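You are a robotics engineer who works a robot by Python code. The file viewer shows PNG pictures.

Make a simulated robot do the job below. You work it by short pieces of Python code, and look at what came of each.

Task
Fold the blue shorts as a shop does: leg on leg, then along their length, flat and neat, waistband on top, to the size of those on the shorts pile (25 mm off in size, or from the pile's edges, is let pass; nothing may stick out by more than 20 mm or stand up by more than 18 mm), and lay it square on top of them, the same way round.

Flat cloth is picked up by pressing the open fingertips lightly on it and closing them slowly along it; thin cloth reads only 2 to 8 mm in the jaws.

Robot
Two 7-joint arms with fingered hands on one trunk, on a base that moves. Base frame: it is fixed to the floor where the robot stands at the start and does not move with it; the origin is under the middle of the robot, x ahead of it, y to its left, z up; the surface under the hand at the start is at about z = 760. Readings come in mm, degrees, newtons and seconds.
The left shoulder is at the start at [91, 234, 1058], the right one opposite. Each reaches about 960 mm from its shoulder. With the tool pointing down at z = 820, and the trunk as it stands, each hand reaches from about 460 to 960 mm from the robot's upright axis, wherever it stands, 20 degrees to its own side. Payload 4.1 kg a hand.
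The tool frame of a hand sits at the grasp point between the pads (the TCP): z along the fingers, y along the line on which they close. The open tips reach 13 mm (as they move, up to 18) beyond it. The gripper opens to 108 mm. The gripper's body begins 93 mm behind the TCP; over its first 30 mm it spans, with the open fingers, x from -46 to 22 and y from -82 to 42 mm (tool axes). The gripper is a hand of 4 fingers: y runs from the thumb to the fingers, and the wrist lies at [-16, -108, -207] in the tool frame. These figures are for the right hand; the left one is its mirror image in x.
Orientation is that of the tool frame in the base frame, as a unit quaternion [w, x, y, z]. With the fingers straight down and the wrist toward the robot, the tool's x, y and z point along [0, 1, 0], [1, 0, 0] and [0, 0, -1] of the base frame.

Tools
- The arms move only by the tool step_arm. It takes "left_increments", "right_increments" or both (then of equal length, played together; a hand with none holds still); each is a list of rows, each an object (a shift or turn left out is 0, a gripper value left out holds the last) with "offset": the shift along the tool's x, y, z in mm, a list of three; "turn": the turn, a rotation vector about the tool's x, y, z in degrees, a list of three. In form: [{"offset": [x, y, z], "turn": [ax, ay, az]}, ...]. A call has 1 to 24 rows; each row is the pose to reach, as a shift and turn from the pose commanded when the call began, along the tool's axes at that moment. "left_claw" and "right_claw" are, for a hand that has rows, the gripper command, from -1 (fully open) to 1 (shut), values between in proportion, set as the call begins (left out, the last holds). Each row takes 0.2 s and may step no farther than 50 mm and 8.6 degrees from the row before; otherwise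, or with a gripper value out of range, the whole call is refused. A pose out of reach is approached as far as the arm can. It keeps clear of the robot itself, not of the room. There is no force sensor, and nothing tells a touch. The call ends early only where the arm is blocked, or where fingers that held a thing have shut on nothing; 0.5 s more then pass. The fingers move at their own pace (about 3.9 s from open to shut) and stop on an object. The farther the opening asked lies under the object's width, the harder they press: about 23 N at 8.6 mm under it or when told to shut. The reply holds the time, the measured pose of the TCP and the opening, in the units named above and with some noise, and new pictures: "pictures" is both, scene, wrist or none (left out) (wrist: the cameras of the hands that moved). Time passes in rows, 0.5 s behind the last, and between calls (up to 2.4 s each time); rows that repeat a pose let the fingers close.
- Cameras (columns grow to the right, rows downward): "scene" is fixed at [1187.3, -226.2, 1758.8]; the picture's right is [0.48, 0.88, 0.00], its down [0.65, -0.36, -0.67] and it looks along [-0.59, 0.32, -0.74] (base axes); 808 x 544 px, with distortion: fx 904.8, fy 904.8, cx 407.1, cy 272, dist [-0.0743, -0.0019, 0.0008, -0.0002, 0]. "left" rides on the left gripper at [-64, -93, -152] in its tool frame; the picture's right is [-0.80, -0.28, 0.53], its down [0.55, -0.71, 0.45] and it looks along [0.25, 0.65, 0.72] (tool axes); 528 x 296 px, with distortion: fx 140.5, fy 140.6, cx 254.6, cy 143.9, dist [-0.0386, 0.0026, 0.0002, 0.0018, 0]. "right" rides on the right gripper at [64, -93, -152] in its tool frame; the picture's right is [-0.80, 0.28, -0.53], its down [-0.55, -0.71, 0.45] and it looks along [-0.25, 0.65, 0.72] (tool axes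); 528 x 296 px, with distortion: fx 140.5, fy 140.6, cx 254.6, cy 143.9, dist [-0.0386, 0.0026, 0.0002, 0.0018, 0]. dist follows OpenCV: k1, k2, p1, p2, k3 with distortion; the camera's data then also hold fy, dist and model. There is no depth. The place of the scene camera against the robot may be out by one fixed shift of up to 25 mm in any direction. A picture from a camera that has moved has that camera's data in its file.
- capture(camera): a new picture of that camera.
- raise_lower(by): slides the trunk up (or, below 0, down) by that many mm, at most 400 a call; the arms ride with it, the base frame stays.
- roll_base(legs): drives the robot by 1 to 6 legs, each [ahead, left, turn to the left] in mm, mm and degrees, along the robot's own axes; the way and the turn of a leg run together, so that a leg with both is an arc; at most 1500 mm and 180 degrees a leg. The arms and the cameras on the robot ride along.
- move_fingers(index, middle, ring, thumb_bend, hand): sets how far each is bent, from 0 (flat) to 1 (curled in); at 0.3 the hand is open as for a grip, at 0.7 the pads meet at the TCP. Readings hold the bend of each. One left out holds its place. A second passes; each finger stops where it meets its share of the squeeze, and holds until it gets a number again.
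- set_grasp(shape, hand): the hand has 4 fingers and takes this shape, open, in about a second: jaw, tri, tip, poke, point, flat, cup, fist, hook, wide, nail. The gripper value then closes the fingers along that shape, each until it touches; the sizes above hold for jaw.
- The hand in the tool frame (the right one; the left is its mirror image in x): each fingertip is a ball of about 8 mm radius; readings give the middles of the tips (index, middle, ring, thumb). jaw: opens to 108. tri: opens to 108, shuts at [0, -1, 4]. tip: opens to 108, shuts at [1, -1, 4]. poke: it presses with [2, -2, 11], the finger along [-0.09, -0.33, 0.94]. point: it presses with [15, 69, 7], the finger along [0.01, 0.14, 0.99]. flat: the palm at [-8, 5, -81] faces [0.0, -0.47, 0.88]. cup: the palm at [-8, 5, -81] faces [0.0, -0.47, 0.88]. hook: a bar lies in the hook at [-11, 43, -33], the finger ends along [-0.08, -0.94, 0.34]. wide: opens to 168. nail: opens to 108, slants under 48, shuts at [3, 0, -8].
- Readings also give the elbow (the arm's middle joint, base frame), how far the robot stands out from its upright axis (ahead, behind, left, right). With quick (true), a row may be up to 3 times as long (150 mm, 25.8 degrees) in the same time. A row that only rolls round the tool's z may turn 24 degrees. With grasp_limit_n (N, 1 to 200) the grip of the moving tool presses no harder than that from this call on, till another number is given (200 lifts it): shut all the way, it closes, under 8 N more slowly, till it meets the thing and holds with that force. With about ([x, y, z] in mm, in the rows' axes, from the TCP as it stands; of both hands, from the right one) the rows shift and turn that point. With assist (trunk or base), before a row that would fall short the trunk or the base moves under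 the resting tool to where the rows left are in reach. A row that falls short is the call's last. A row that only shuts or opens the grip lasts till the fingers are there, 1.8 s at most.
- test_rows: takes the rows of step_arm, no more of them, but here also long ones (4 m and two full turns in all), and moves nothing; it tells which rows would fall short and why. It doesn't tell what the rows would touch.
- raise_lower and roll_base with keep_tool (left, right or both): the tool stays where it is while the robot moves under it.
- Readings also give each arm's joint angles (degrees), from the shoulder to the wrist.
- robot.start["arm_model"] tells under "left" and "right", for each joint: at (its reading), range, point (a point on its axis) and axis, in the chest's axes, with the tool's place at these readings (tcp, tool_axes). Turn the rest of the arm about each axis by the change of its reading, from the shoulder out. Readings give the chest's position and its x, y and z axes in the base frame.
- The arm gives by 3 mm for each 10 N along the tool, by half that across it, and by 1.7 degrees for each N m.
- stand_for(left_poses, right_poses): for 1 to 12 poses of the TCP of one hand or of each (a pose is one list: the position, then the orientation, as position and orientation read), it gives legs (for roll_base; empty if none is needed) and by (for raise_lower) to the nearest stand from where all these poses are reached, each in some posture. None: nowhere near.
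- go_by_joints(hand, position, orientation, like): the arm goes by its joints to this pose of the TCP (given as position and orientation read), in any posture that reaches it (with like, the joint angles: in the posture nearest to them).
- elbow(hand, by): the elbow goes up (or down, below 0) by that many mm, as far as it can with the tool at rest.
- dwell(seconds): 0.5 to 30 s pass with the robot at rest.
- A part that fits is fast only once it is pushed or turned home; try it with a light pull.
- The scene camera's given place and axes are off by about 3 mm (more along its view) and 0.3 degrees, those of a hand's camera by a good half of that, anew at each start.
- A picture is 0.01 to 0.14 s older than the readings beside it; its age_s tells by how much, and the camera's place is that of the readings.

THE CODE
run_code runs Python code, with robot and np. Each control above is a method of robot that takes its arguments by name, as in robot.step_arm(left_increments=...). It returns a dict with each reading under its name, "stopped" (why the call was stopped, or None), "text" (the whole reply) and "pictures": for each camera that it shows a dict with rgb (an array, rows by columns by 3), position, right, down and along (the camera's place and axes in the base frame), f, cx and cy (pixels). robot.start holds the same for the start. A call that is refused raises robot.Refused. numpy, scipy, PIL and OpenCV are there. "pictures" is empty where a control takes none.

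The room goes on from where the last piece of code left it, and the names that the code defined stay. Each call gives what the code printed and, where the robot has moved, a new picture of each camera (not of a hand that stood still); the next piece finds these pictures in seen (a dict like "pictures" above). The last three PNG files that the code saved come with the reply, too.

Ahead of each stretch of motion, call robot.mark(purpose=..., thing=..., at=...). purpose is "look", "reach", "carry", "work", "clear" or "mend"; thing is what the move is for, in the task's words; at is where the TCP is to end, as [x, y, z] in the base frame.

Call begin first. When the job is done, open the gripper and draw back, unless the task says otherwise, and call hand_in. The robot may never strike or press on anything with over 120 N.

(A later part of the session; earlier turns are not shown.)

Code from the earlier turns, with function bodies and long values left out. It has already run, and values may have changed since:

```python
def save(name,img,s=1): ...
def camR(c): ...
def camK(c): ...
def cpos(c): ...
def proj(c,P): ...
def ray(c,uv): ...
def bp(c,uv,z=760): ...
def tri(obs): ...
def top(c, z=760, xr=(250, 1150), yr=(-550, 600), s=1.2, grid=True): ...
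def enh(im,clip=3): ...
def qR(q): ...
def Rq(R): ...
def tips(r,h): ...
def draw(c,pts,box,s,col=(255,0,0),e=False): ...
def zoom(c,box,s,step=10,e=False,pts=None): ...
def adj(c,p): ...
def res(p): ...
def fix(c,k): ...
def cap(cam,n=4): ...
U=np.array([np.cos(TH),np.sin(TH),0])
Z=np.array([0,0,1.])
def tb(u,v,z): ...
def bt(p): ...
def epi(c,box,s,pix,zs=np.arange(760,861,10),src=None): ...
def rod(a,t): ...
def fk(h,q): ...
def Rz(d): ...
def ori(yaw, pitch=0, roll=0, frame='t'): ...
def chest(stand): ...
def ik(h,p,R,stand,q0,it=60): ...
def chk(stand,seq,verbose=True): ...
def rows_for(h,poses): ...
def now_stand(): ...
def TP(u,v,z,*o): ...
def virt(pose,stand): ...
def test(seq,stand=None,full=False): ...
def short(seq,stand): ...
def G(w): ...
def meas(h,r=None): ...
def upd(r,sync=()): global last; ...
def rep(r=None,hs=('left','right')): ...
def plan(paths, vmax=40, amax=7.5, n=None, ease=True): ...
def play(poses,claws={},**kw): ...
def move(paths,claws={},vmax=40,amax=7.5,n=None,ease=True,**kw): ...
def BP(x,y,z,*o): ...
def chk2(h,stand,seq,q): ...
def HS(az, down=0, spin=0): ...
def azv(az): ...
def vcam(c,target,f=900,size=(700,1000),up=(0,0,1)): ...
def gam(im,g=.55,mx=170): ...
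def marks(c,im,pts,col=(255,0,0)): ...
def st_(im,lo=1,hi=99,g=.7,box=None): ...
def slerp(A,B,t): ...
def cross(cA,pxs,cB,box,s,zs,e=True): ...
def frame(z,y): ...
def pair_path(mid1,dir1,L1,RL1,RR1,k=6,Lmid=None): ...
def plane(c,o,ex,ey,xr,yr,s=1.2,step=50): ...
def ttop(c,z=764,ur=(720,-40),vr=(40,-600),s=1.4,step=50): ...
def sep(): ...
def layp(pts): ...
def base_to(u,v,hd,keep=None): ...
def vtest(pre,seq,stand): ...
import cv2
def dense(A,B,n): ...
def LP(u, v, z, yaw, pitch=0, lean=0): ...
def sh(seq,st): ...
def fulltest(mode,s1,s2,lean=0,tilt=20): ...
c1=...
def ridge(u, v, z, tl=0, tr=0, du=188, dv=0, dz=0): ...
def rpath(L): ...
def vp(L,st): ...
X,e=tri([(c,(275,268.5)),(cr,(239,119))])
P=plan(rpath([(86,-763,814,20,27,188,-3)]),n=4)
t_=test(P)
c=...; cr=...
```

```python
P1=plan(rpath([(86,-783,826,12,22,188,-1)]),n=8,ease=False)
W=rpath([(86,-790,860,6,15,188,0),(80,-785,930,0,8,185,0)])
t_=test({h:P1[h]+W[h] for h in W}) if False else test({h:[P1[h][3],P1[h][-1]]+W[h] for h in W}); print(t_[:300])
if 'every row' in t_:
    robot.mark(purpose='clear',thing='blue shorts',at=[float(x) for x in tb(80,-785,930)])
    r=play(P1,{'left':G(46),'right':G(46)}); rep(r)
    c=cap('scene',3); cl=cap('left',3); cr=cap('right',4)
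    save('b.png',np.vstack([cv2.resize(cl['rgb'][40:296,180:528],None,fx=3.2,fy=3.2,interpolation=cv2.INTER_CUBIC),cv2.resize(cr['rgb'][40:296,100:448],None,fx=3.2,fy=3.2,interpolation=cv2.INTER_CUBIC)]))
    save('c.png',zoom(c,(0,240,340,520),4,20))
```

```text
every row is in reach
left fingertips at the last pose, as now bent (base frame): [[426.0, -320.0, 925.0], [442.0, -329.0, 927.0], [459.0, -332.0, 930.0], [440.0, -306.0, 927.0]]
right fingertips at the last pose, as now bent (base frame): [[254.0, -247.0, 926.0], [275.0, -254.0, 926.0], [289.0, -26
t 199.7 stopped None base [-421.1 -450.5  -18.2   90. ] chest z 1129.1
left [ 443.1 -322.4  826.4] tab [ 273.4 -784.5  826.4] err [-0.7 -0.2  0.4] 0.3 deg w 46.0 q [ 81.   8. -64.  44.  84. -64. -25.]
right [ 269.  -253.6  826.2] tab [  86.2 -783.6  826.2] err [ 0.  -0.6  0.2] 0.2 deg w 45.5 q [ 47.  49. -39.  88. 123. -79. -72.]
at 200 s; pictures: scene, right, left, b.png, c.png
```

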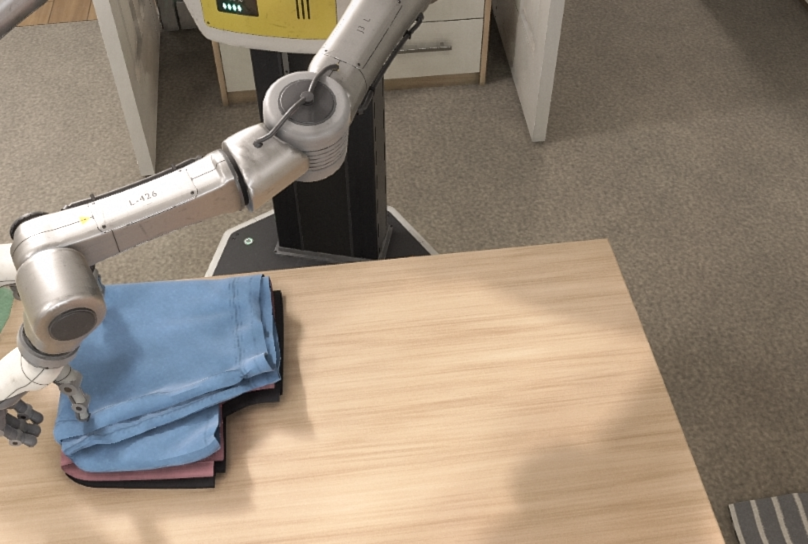

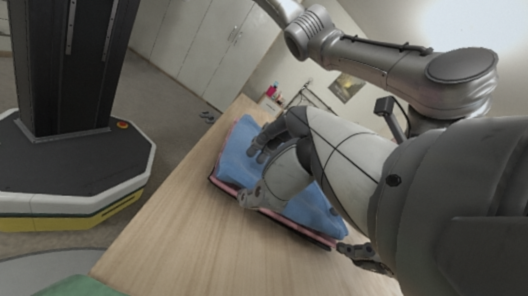

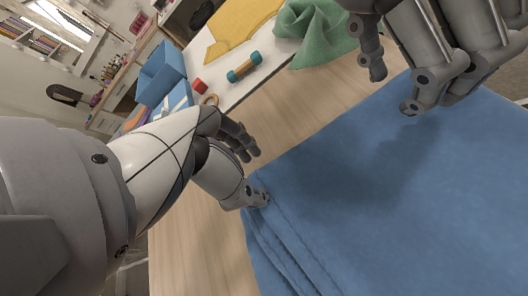

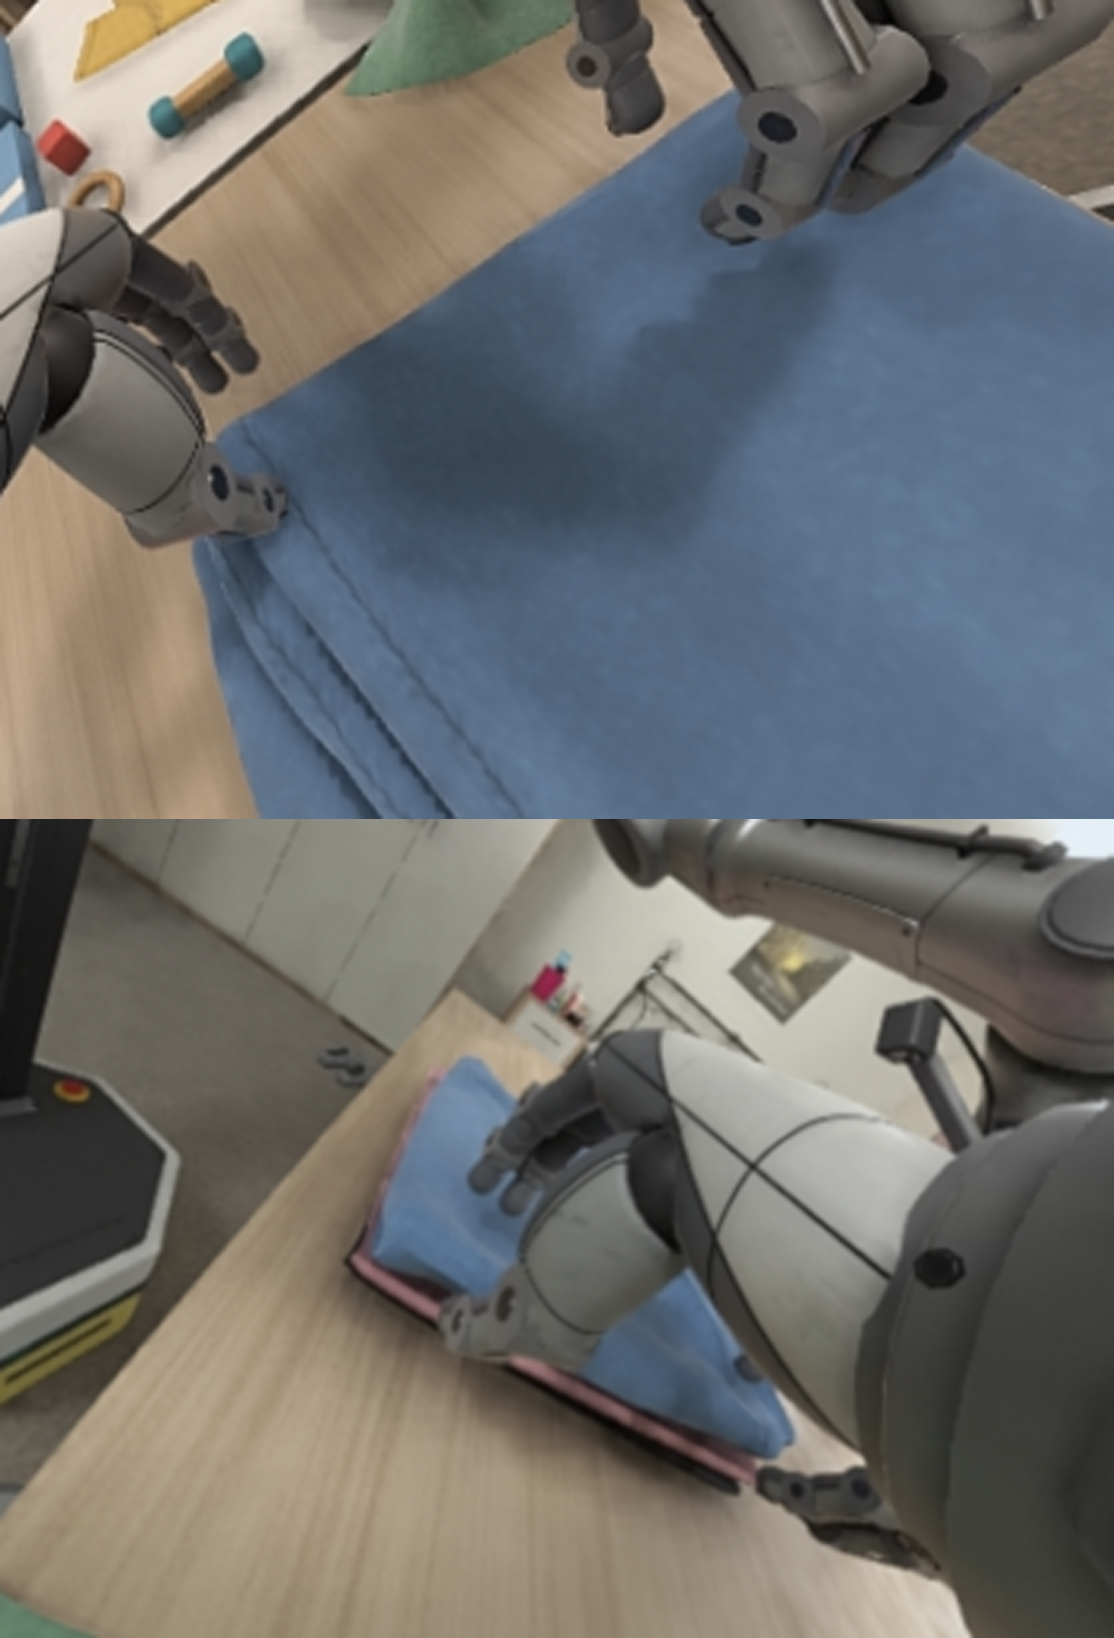

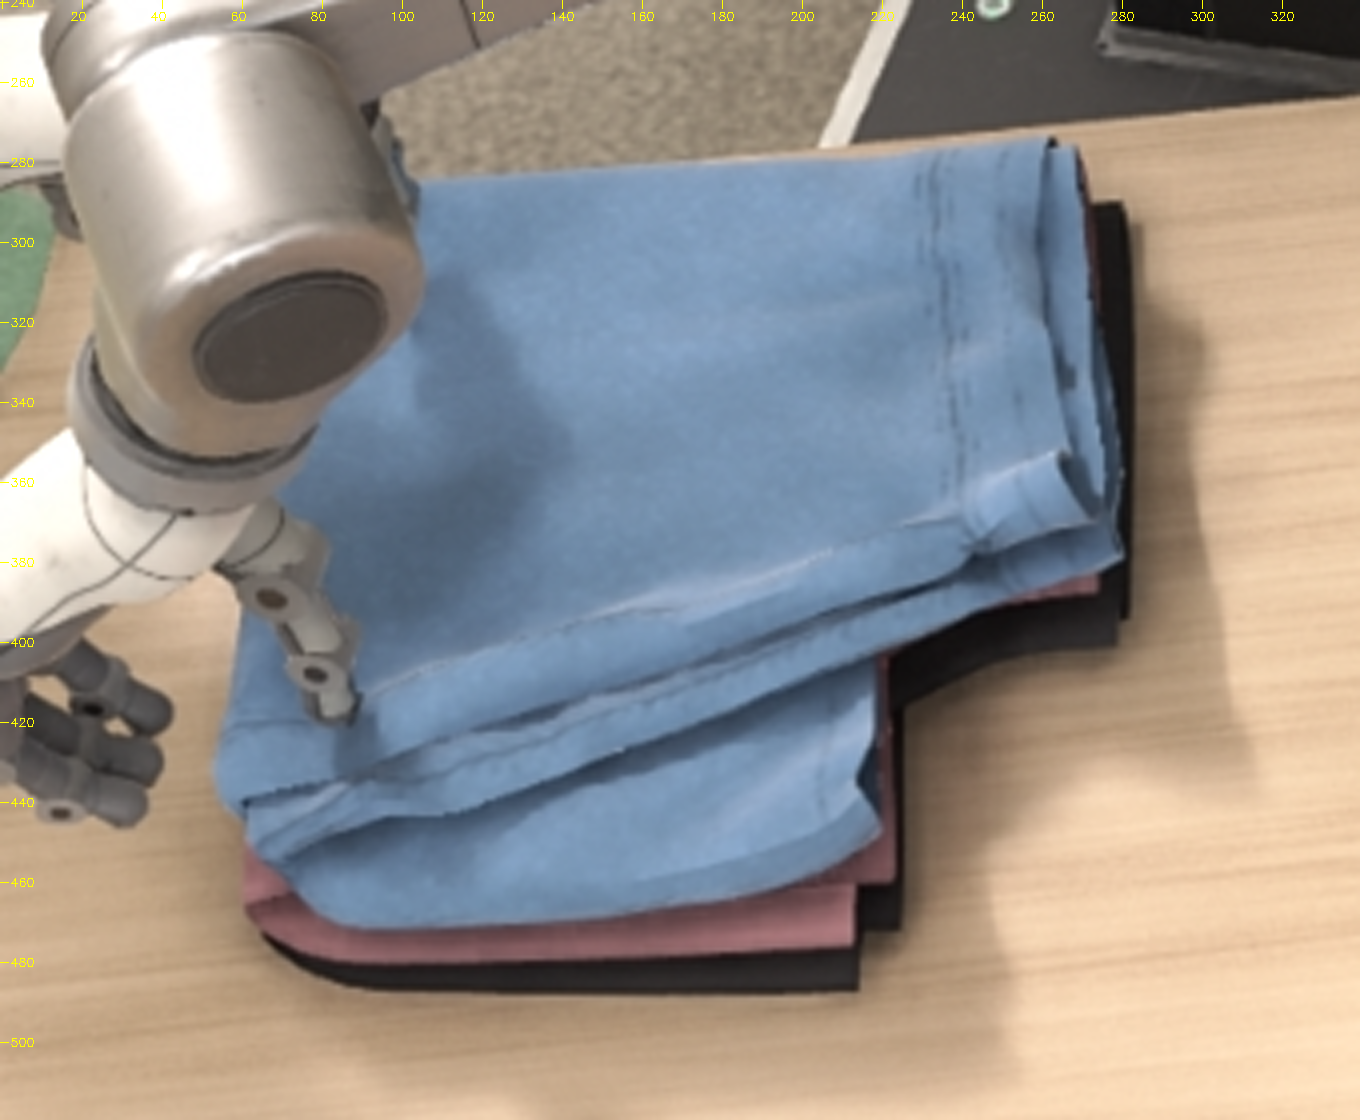

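```python
P=plan({'left':[LP(273,-782,868,-90,-4,2),LP(255,-620,915,-82,5,2),LP(215,-400,905,-75,15,0)],'right':[LP(86,-790,866,90,18,0),LP(70,-830,905,80,20,0),LP(50,-860,925,70,22,0)]},vmax=42)
t_=test(P); print(len(P['left']),t_[:100])
if 'every row' in t_:
    robot.mark(purpose='clear',thing='blue shorts',at=[float(x) for x in tb(215,-400,905)])
    r=play(P); rep(r)
    c=cap('scene',6); cl=cap('left',8); cr=cap('right',8)
    save('a.png',zoom(c,(20,250,320,510),4.5,20))
    save('b.png',zoom(cl,(230,0,470,220),5.5,10))
    save('c.png',zoom(cr,(170,90,370,296),6,10))
```

```text
13 every row is in reach
left fingertips at the last pose, as now bent (base frame): [[516.0, 27.0, 909
t 203.4 stopped None base [-421.1 -450.5  -18.2   90. ] chest z 1129.1
left [527.6  56.4 905.7] tab [ 214.6 -400.8  905.7] err [-0.7 -0.6  0.7] 0.2 deg w 46.0 q [ 36.  74. -36. 123.  87. -42.  -8.]
right [ 207.7 -312.1  925.2] tab [  50.4 -860.4  925.2] err [ 0.2 -0.5  0.2] 0.4 deg w 45.5 q [ 42.  68. -30. 104. 127. -66. -56.]
at 203 s; pictures: scene, right, left, a.png, b.png, c.png
```

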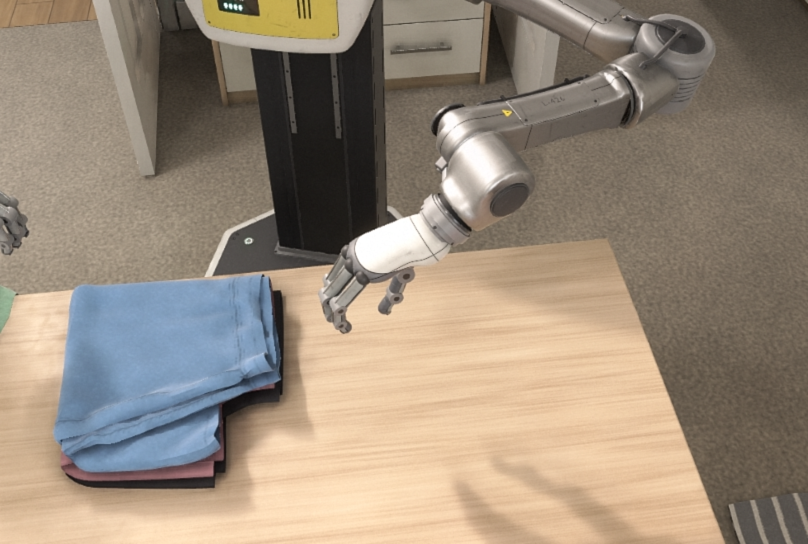

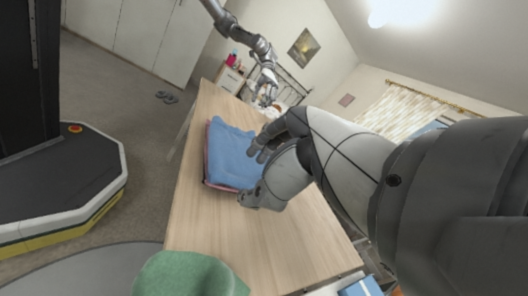

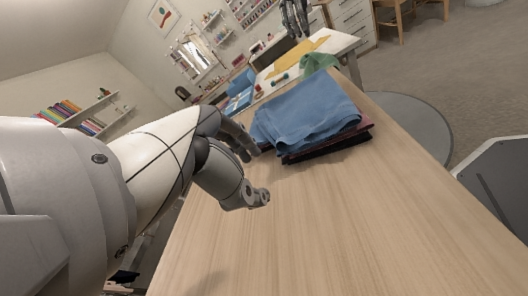

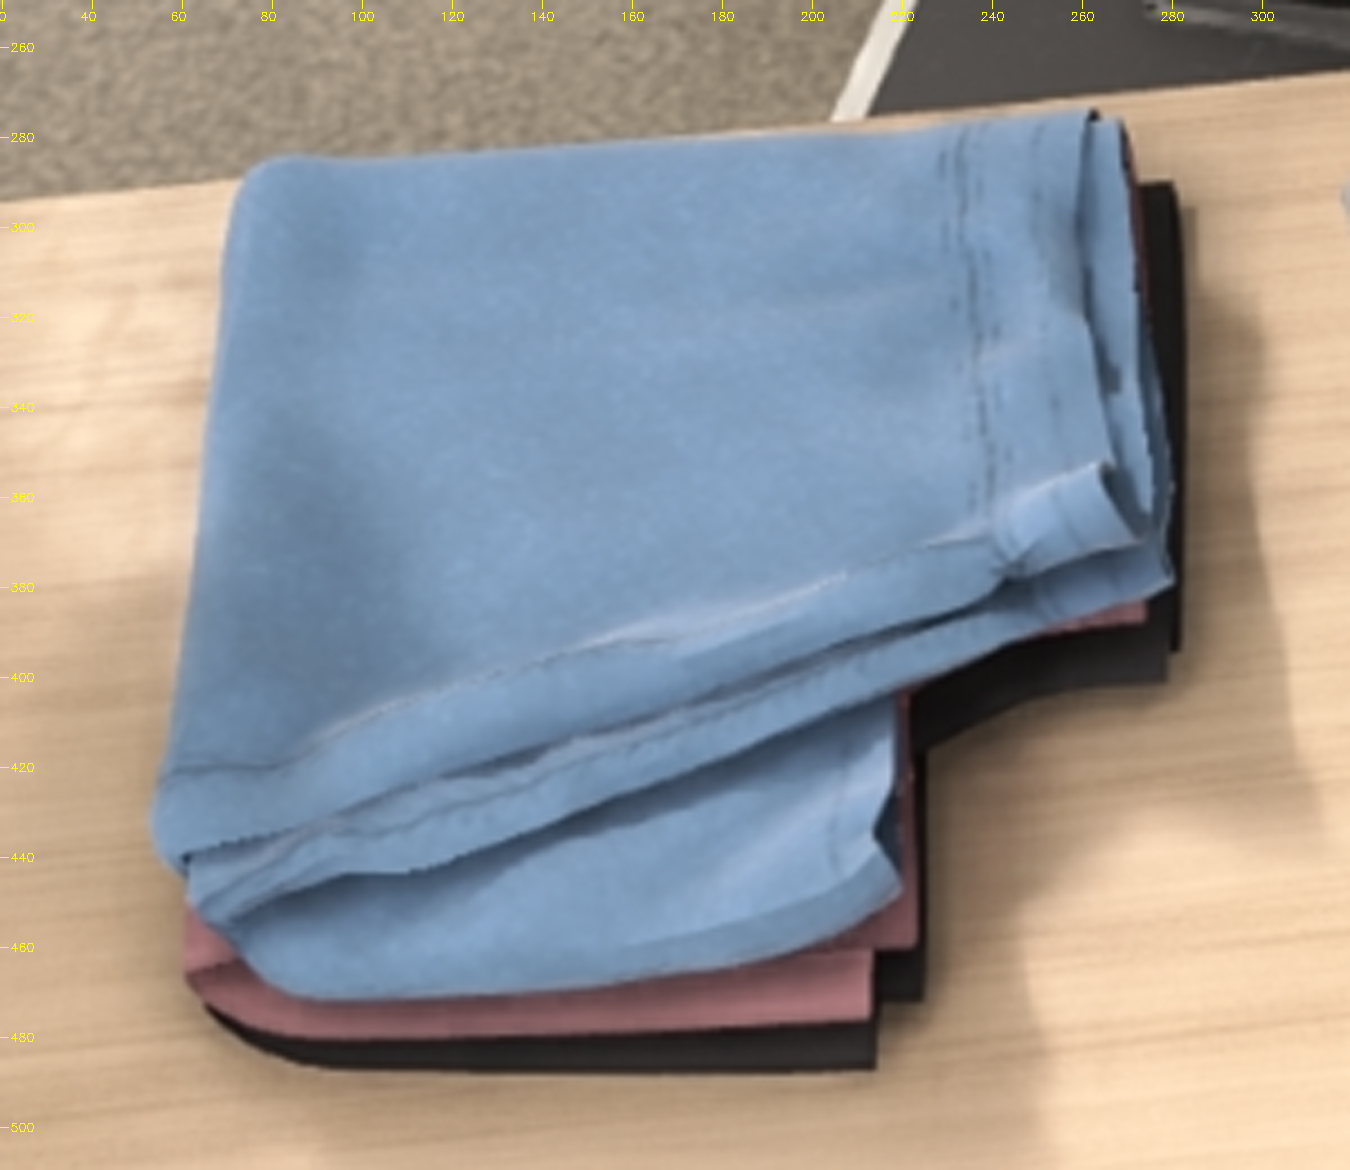

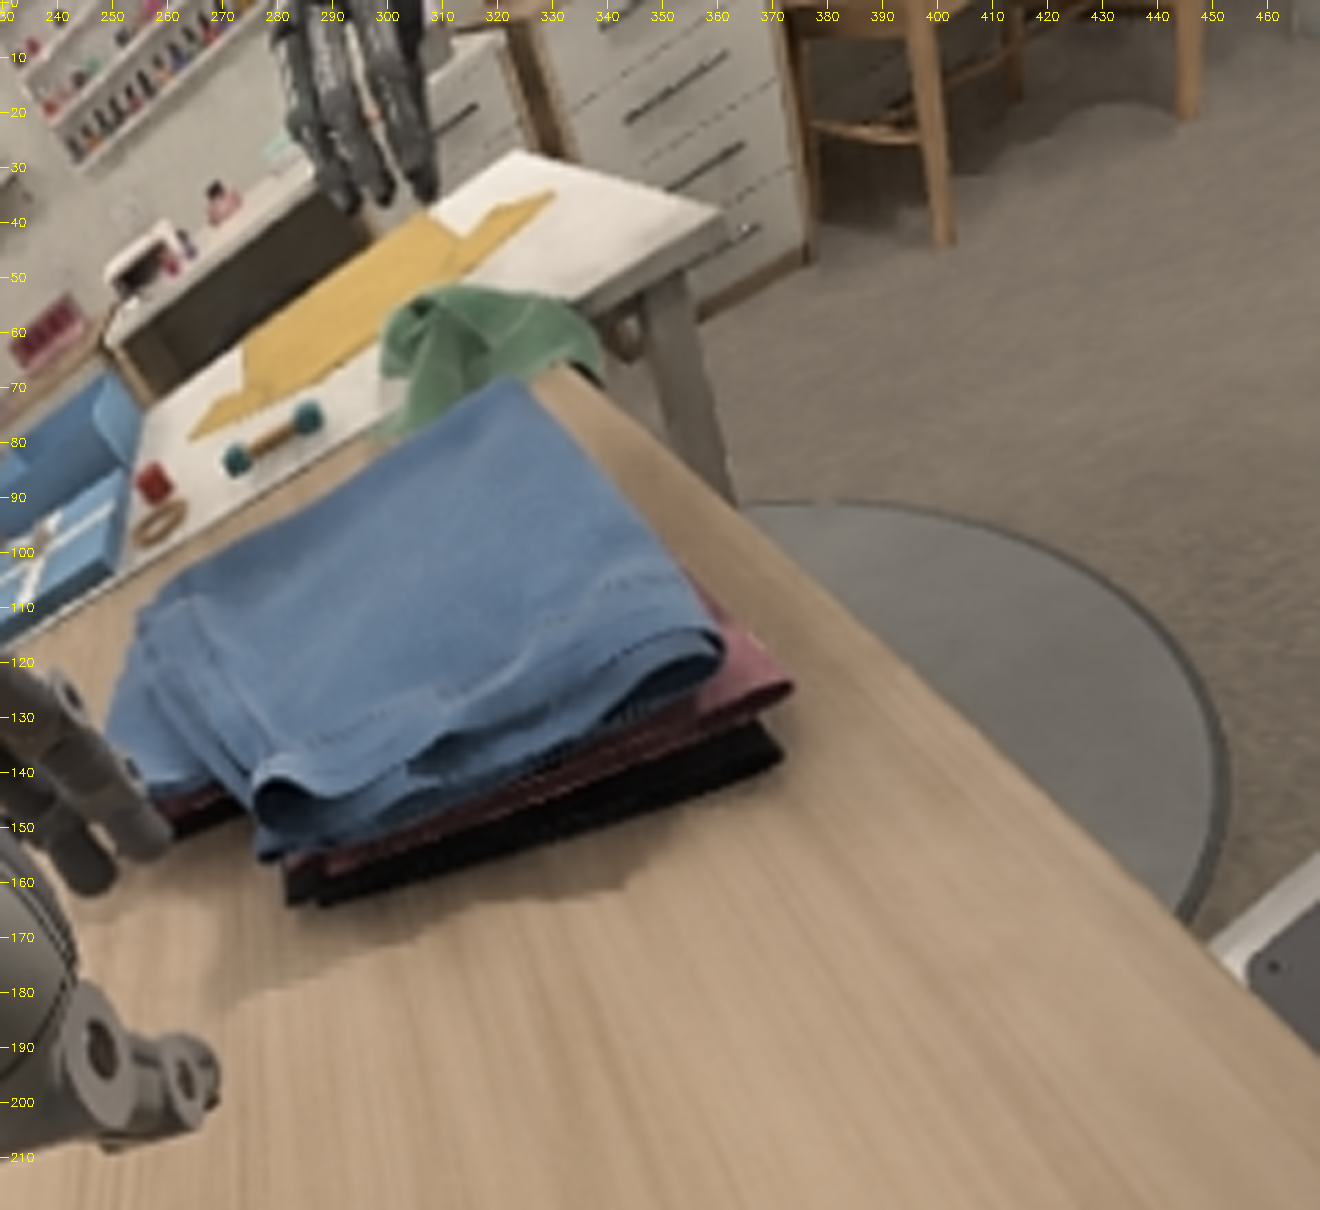

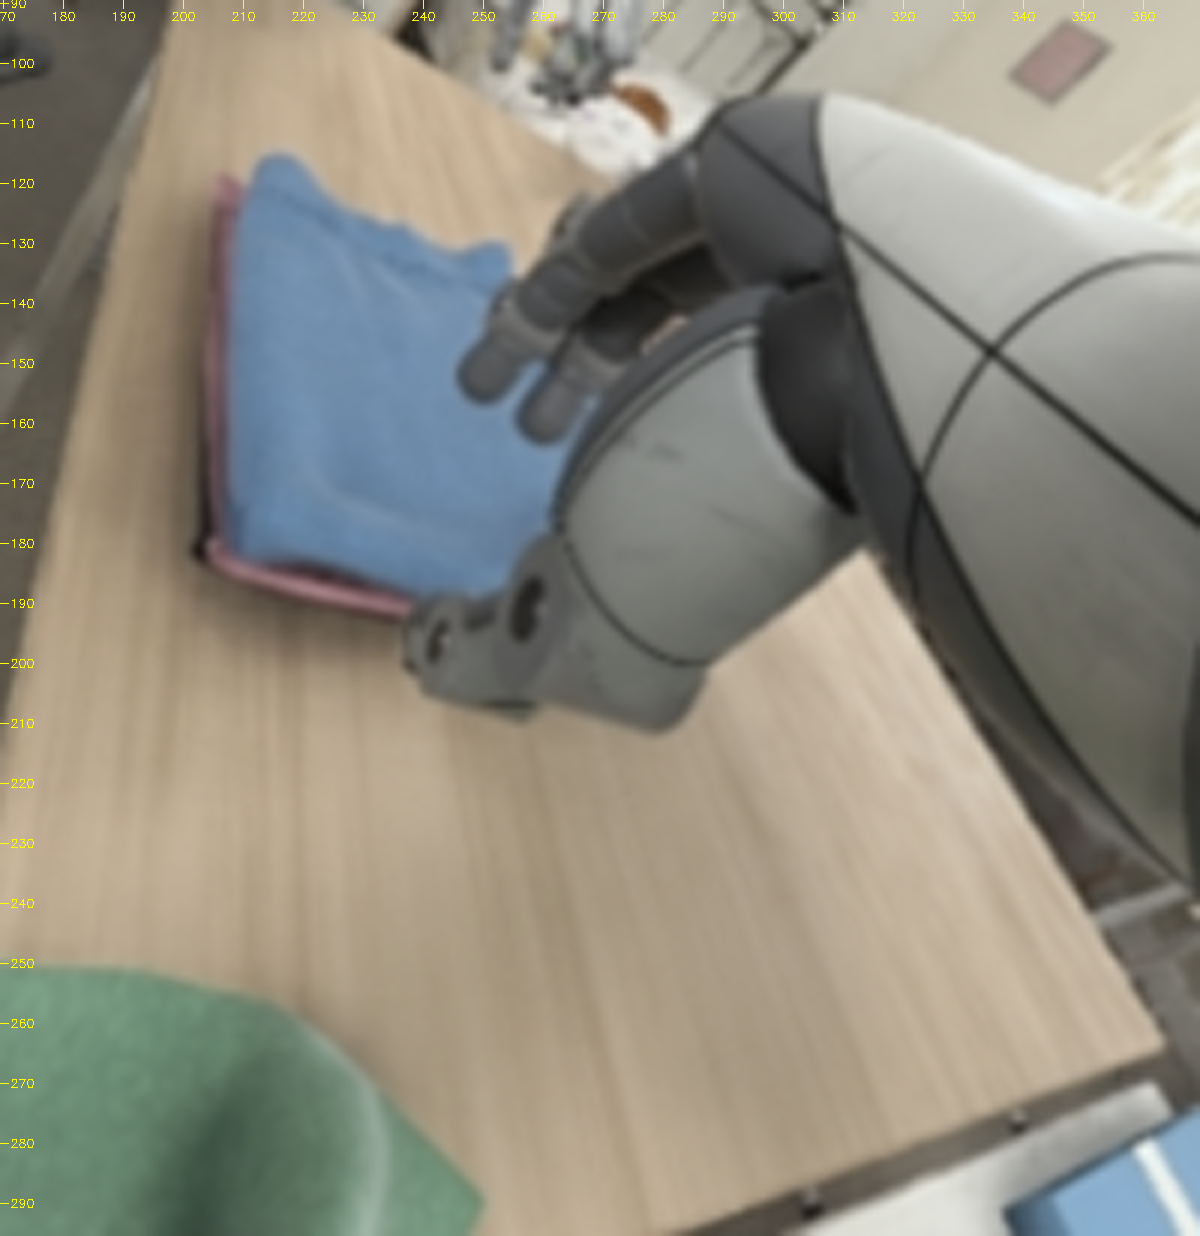

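```python
pts={'waist far loop top':[(c,(264,352.5)),(cl,(279,139.5)),(cr,(252,130))],
'waist near top':[(c,(262,274)),(cl,(358.5,114)),(cr,(216,115.5))],
'waist mid bump':[(c,(261,321)),(cl,(314,133)),(cr,(236,127))],
'waist far bottom corner':[(c,(280,378.5)),(cl,(277,156))],
'waist loop outer':[(c,(273,369)),(cl,(276,146))],
'waist near bottom':[(c,(268.5,276.5)),(cl,(361,119))],
'pink near waist corner':[(c,(270.5,278)),(cl,(373.5,124)),(cr,(207,119))],
'black near waist':[(c,(280,290)),(cl,(372,137))],
'fold near corner':[(c,(77,286)),(cl,(322,68.5)),(cr,(213,178))],
'fold far corner top':[(c,(55,425)),(cl,(263,103))],
'seam/waistband':[(c,(238,367)),(cl,(279,134))],
'pink fold near':[(c1,(84,297)),(cr,(205,181))],
}
for k,o in pts.items():
    X,e=tri(o); print(k,bt(X).round(1),e)
save('a.png',ttop(c,z=806,ur=(400,0),vr=(-470,-840),s=3))
im=vcam(cl,tb(150,-600,800),f=1500,size=(700,1200))
save('b.png',im if isinstance(im,np.ndarray) else im[0] if isinstance(im,tuple) else im['rgb'])
```

```text
waist far loop top [ 210.9 -530.1  832.2] [np.float64(1.0), np.float64(3.1), np.float64(2.9)]
waist near top [  59.  -528.9  815.5] [np.float64(0.8), np.float64(2.2), np.float64(1.9)]
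waist mid bump [ 142.7 -533.1  812. ] [np.float64(1.3), np.float64(2.1), np.float64(2.2)]
waist far bottom corner [ 235.  -512.5  806.4] [np.float64(0.1), np.float64(0.1)]
waist loop outer [ 228.2 -522.1  823.8] [np.float64(3.8), np.float64(3.8)]
waist near bottom [  57.  -521.5  806.8] [np.float64(0.1), np.float64(0.1)]
pink near waist corner [  41.1 -520.5  784.5] [np.float64(0.8), np.float64(1.4), np.float64(1.9)]
black near waist [  49.4 -508.4  765.5] [np.float64(1.2), np.float64(1.2)]
fold near corner [  51.1 -790.1  816.5] [np.float64(3.1), np.float64(1.0), np.float64(2.7)]
fold far corner top [ 276.9 -791.3  818.6] [np.float64(1.8), np.float64(1.8)]
seam/waistband [ 219.  -565.2  820.9] [np.float64(1.7), np.float64(1.7)]
pink fold near [  46.4 -784.9  790.4] [np.float64(0.5), np.float64(0.5)]
at 203 s; pictures: a.png, b.png
```

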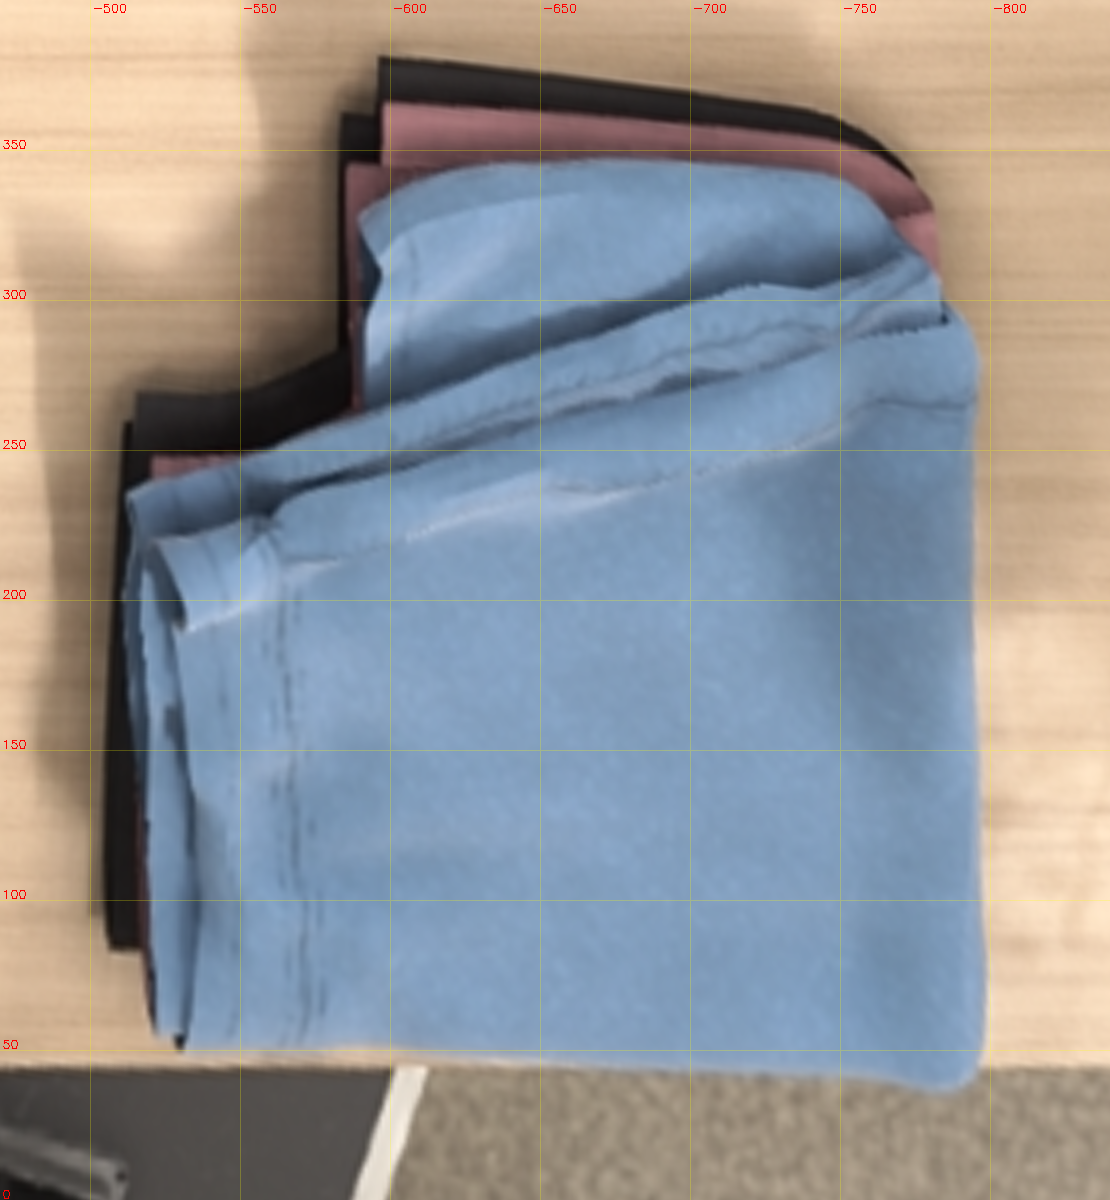

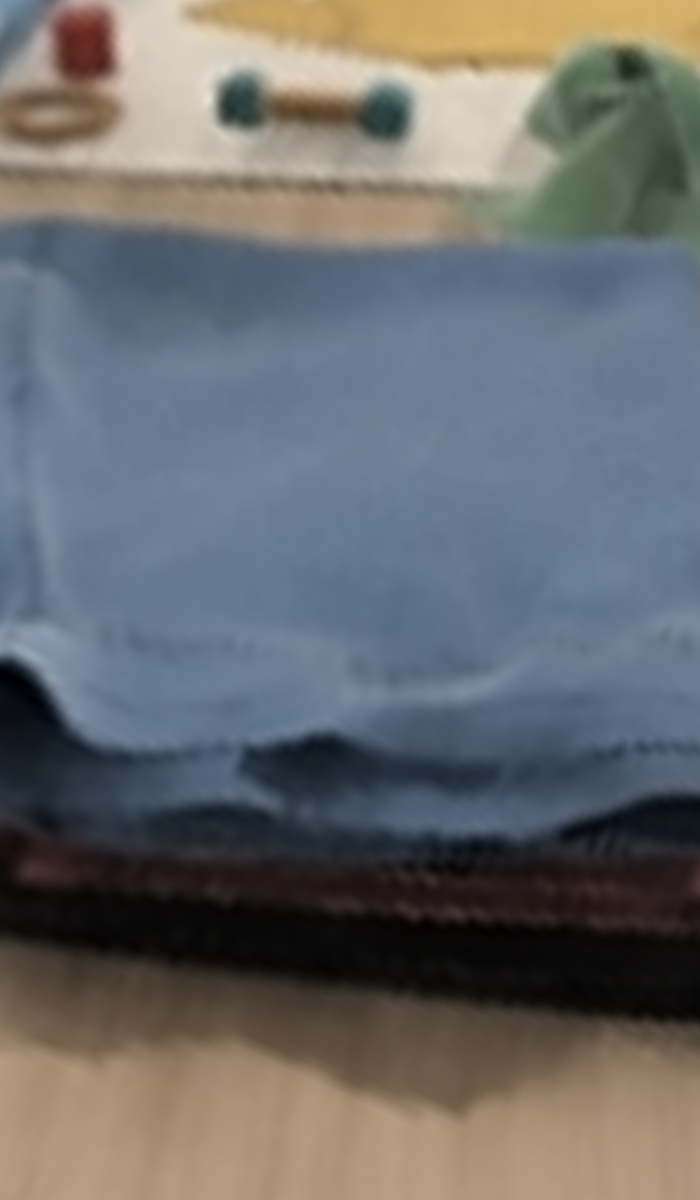

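```python
P=plan({'left':[LP(225,-470,858,-90,45,0)]},vmax=30,amax=6)
t_=test(P); print(len(P['left']),t_[:300])
if 'every row' in t_:
    robot.mark(purpose='reach',thing='blue shorts, curled corner of the waistband',at=[float(x) for x in tb(180,-545,830)])
    r=play(P,{'left':1}); rep(r,('left',)); print(bt(np.array(r['left_elbow'])))
    cl3=cap('left',10); print(bt(cpos(cl3)))
    save('b.png',zoom(cl3,(240,30,440,200),7,10))
    im=vcam(cl3,tb(150,-560,805),f=1100,size=(1300,600))
    save('a.png',im if isinstance(im,np.ndarray) else im[0] if isinstance(im,tuple) else im['rgb'])
```

```text
8 every row is in reach
left fingertips at the last pose, as now bent (base frame): [[495.0, -32.0, 877.0], [512.0, -39.0, 877.0], [529.0, -43.0, 880.0], [521.0, 5.0, 834.0]]
t 205.5 stopped None base [-421.1 -450.5  -18.2   90. ] chest z 1129.1
left [511.3 -12.4 858.4] tab [ 224.4 -470.9  858.4] err [-0.9 -0.6  0.4] 0.2 deg w 0.0 q [ 25.  51. -19. 102. 122. -48. -62.]
[-32.22 -33.81 922.  ]
[ 158.93 -297.39  899.98]
at 205 s; pictures: scene, left, b.png, a.png
```

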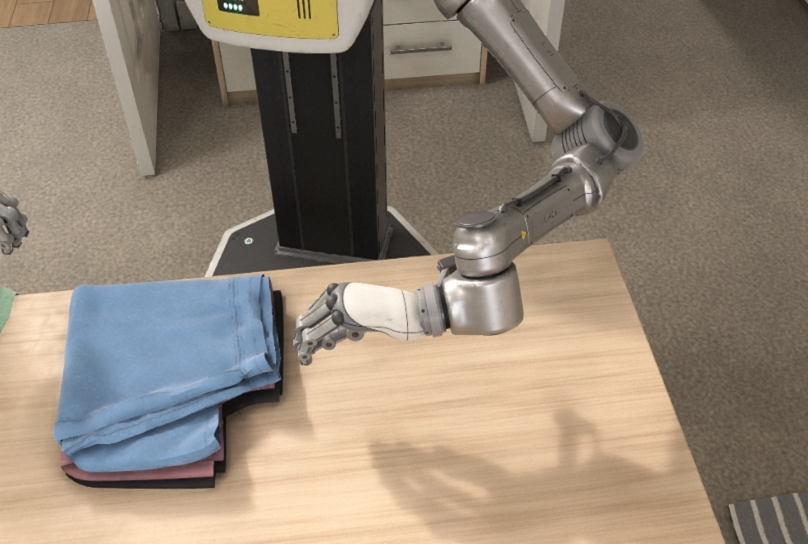

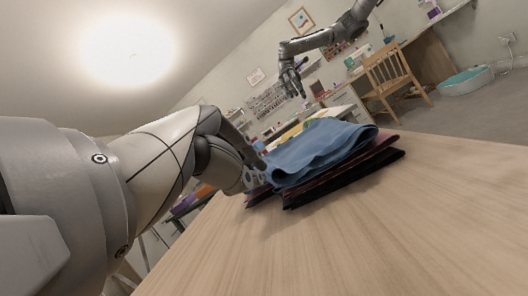

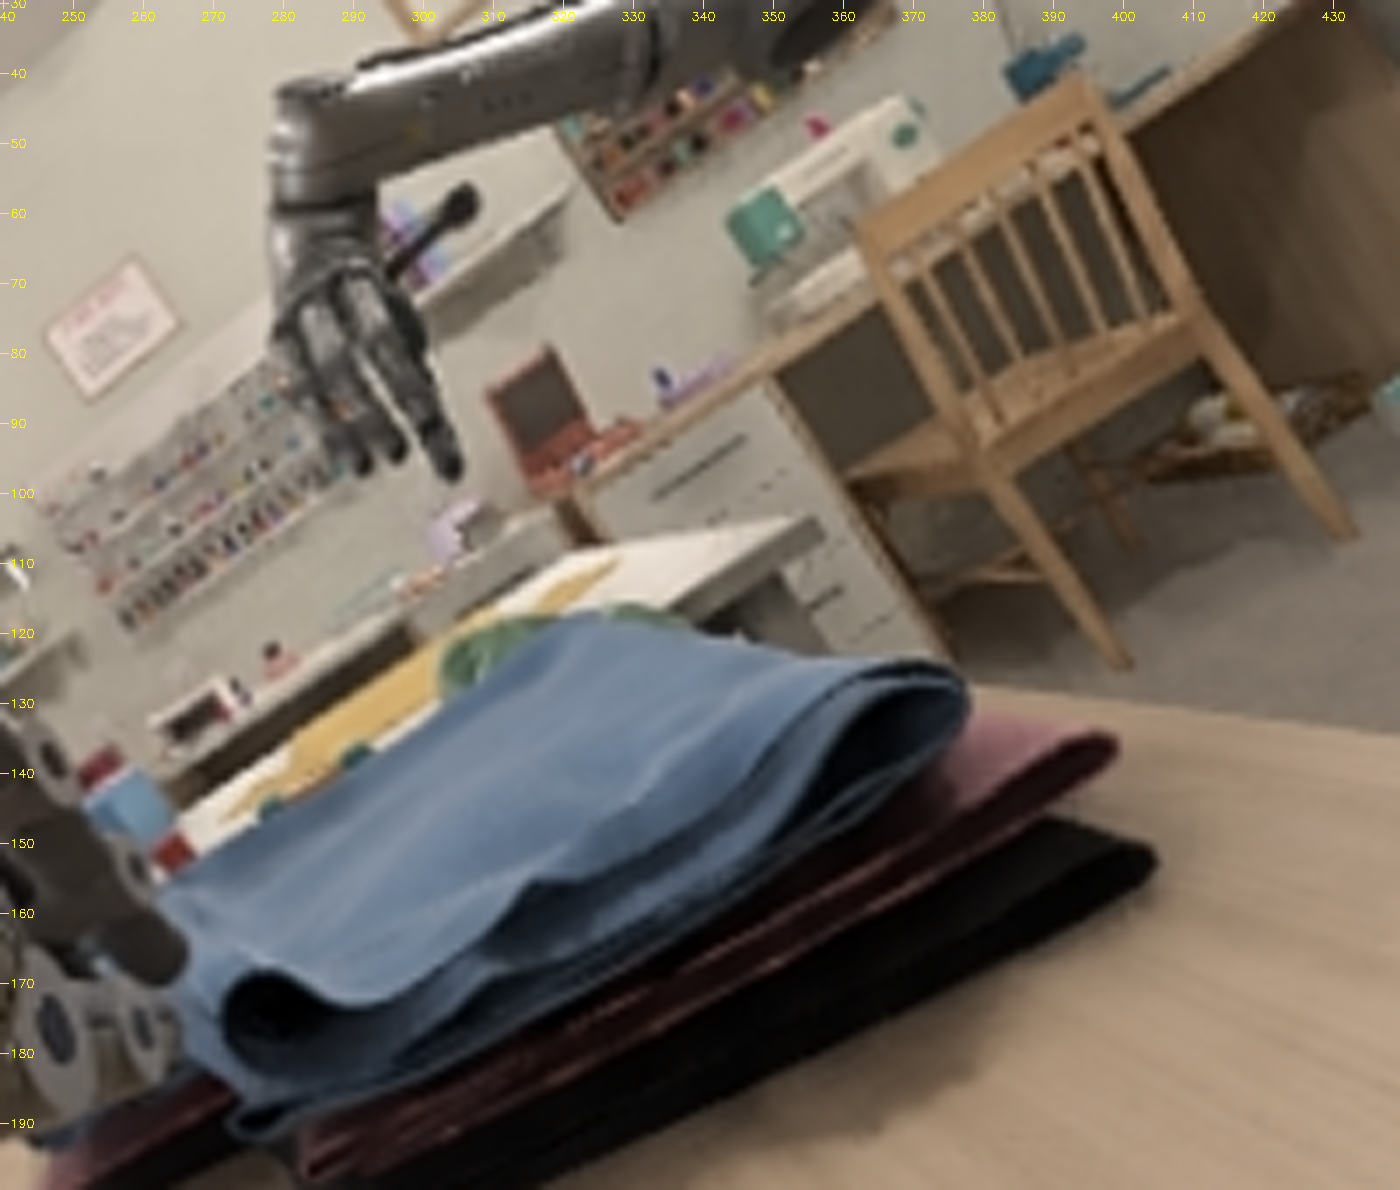

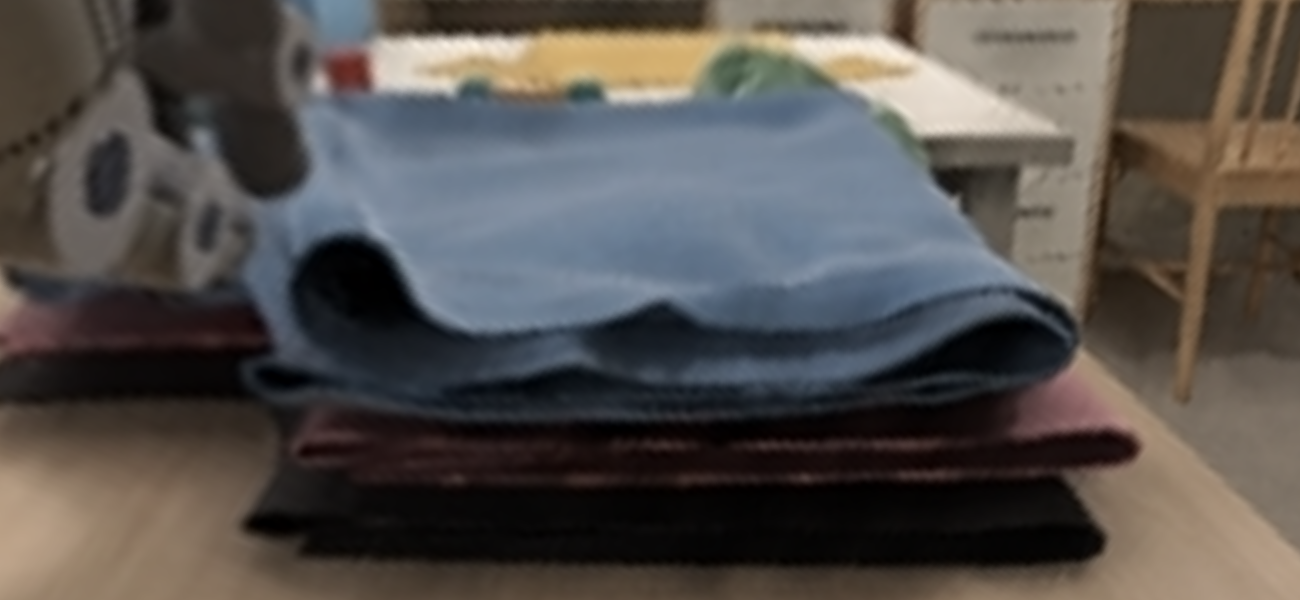

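```python
im=plane(cl3,tb(0,-527,0),U,Z,(270,20),(850,755),5,10)
save('a.png',im)
im=plane(cl3,tb(0,-772,0),U,Z,(330,20),(860,755),4,10)
save('b.png',im)
pts={'loop top':[(c,(264,352.5)),(cl,(279,140.5)),(cl3,(278,168))],
'tent':[(c,(261,321)),(cl,(312,133.5)),(cl3,(316.5,155))],
'bottom corner':[(c,(280,378.5)),(cl,(277,156)),(cl3,(272,191))],
'near top':[(c,(262,274)),(cl,(358.5,114)),(cl3,(372,124))],
'pink corner':[(cl,(373.5,124)),(cl3,(399,136)),(c,(270.5,278))]}
for k,o in pts.items():
    X,e=tri(o); print(k,bt(X).round(1),e)
```

```text
loop top [ 211.7 -529.   832.2] [np.float64(1.1), np.float64(2.3), np.float64(2.2)]
tent [ 145.2 -532.1  814.1] [np.float64(2.1), np.float64(2.0), np.float64(1.0)]
bottom corner [ 236.  -512.1  807.2] [np.float64(0.4), np.float64(1.4), np.float64(1.6)]
near top [  56.2 -530.1  812.5] [np.float64(0.1), np.float64(0.5), np.float64(0.5)]
pink corner [  38.8 -520.9  781.7] [np.float64(1.1), np.float64(1.3), np.float64(0.9)]
at 205 s; pictures: a.png, b.png
```

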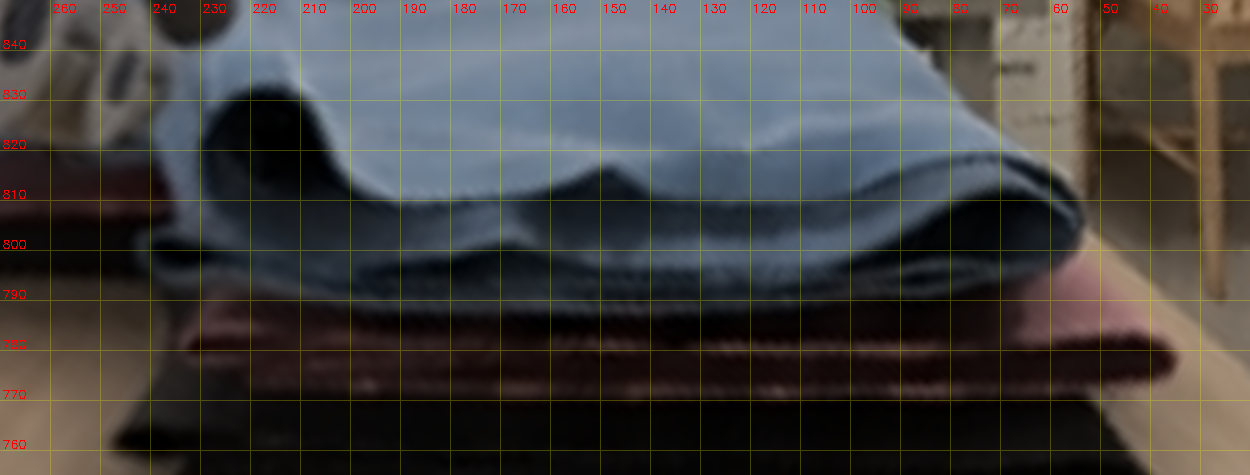

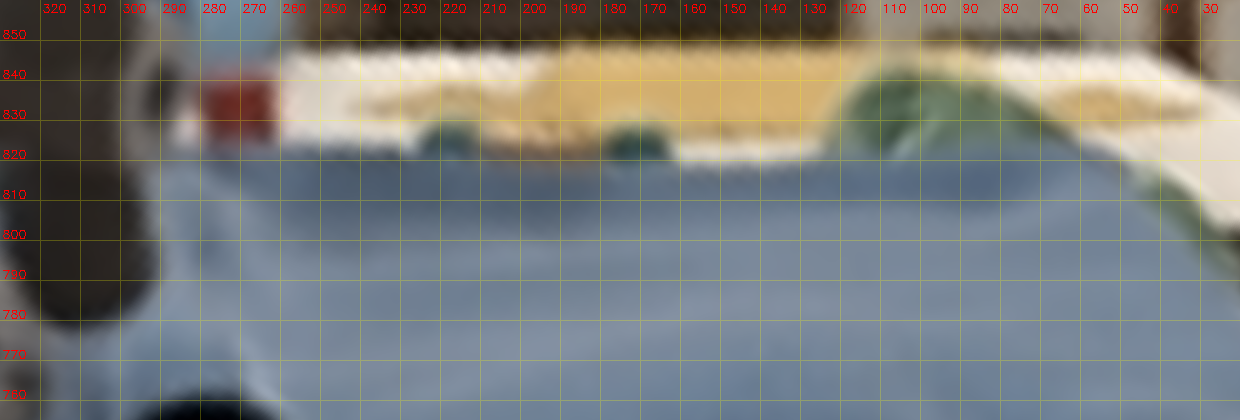

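```python
P=plan({'left':[LP(219,-520,866,-90,22,0),LP(219,-542,848,-90,6,0),LP(225,-543,815,-90,4,0)]},vmax=20,amax=7)
for z in (808,804,801,801): P['left'].append(LP(226,-543,z,-90,4,0))
t_=test(P); print(len(P['left']),t_[:100])
if 'every row' in t_:
    robot.mark(purpose='work',thing='blue shorts, press the curled corner of the waistband flat',at=[float(x) for x in tb(226,-543,801)])
    r=play(P); rep(r,('left',)); print([bt(x).round(1) for x in tips(r,'left')])
    cl=cap('left',6); c=cap('scene',3)
    save('b.png',zoom(cl,(220,110,420,290),6,10))
    save('a.png',zoom(c,(20,250,360,510),4,20))
```

```text
14 every row is in reach
left fingertips at the last pose, as now bent (base frame): [[475.0, -82.0, 79
t 208.8 stopped None base [-421.1 -450.5  -18.2   90. ] chest z 1129.9
left [484.9 -81.5 808.3] tab [ 224.9 -544.8  808.3] err [-1.7 -1.3  7.3] 0.2 deg w 0.0 q [ 53.  50. -56. 103.  82. -53. -17.]
[array([ 215.2, -548.2,  803.4]), array([ 232.8, -544.9,  804.5]), array([ 253. , -544.6,  808.4]), array([ 223.2, -541.6,  806.2])]
at 209 s; pictures: scene, left, b.png, a.png
```

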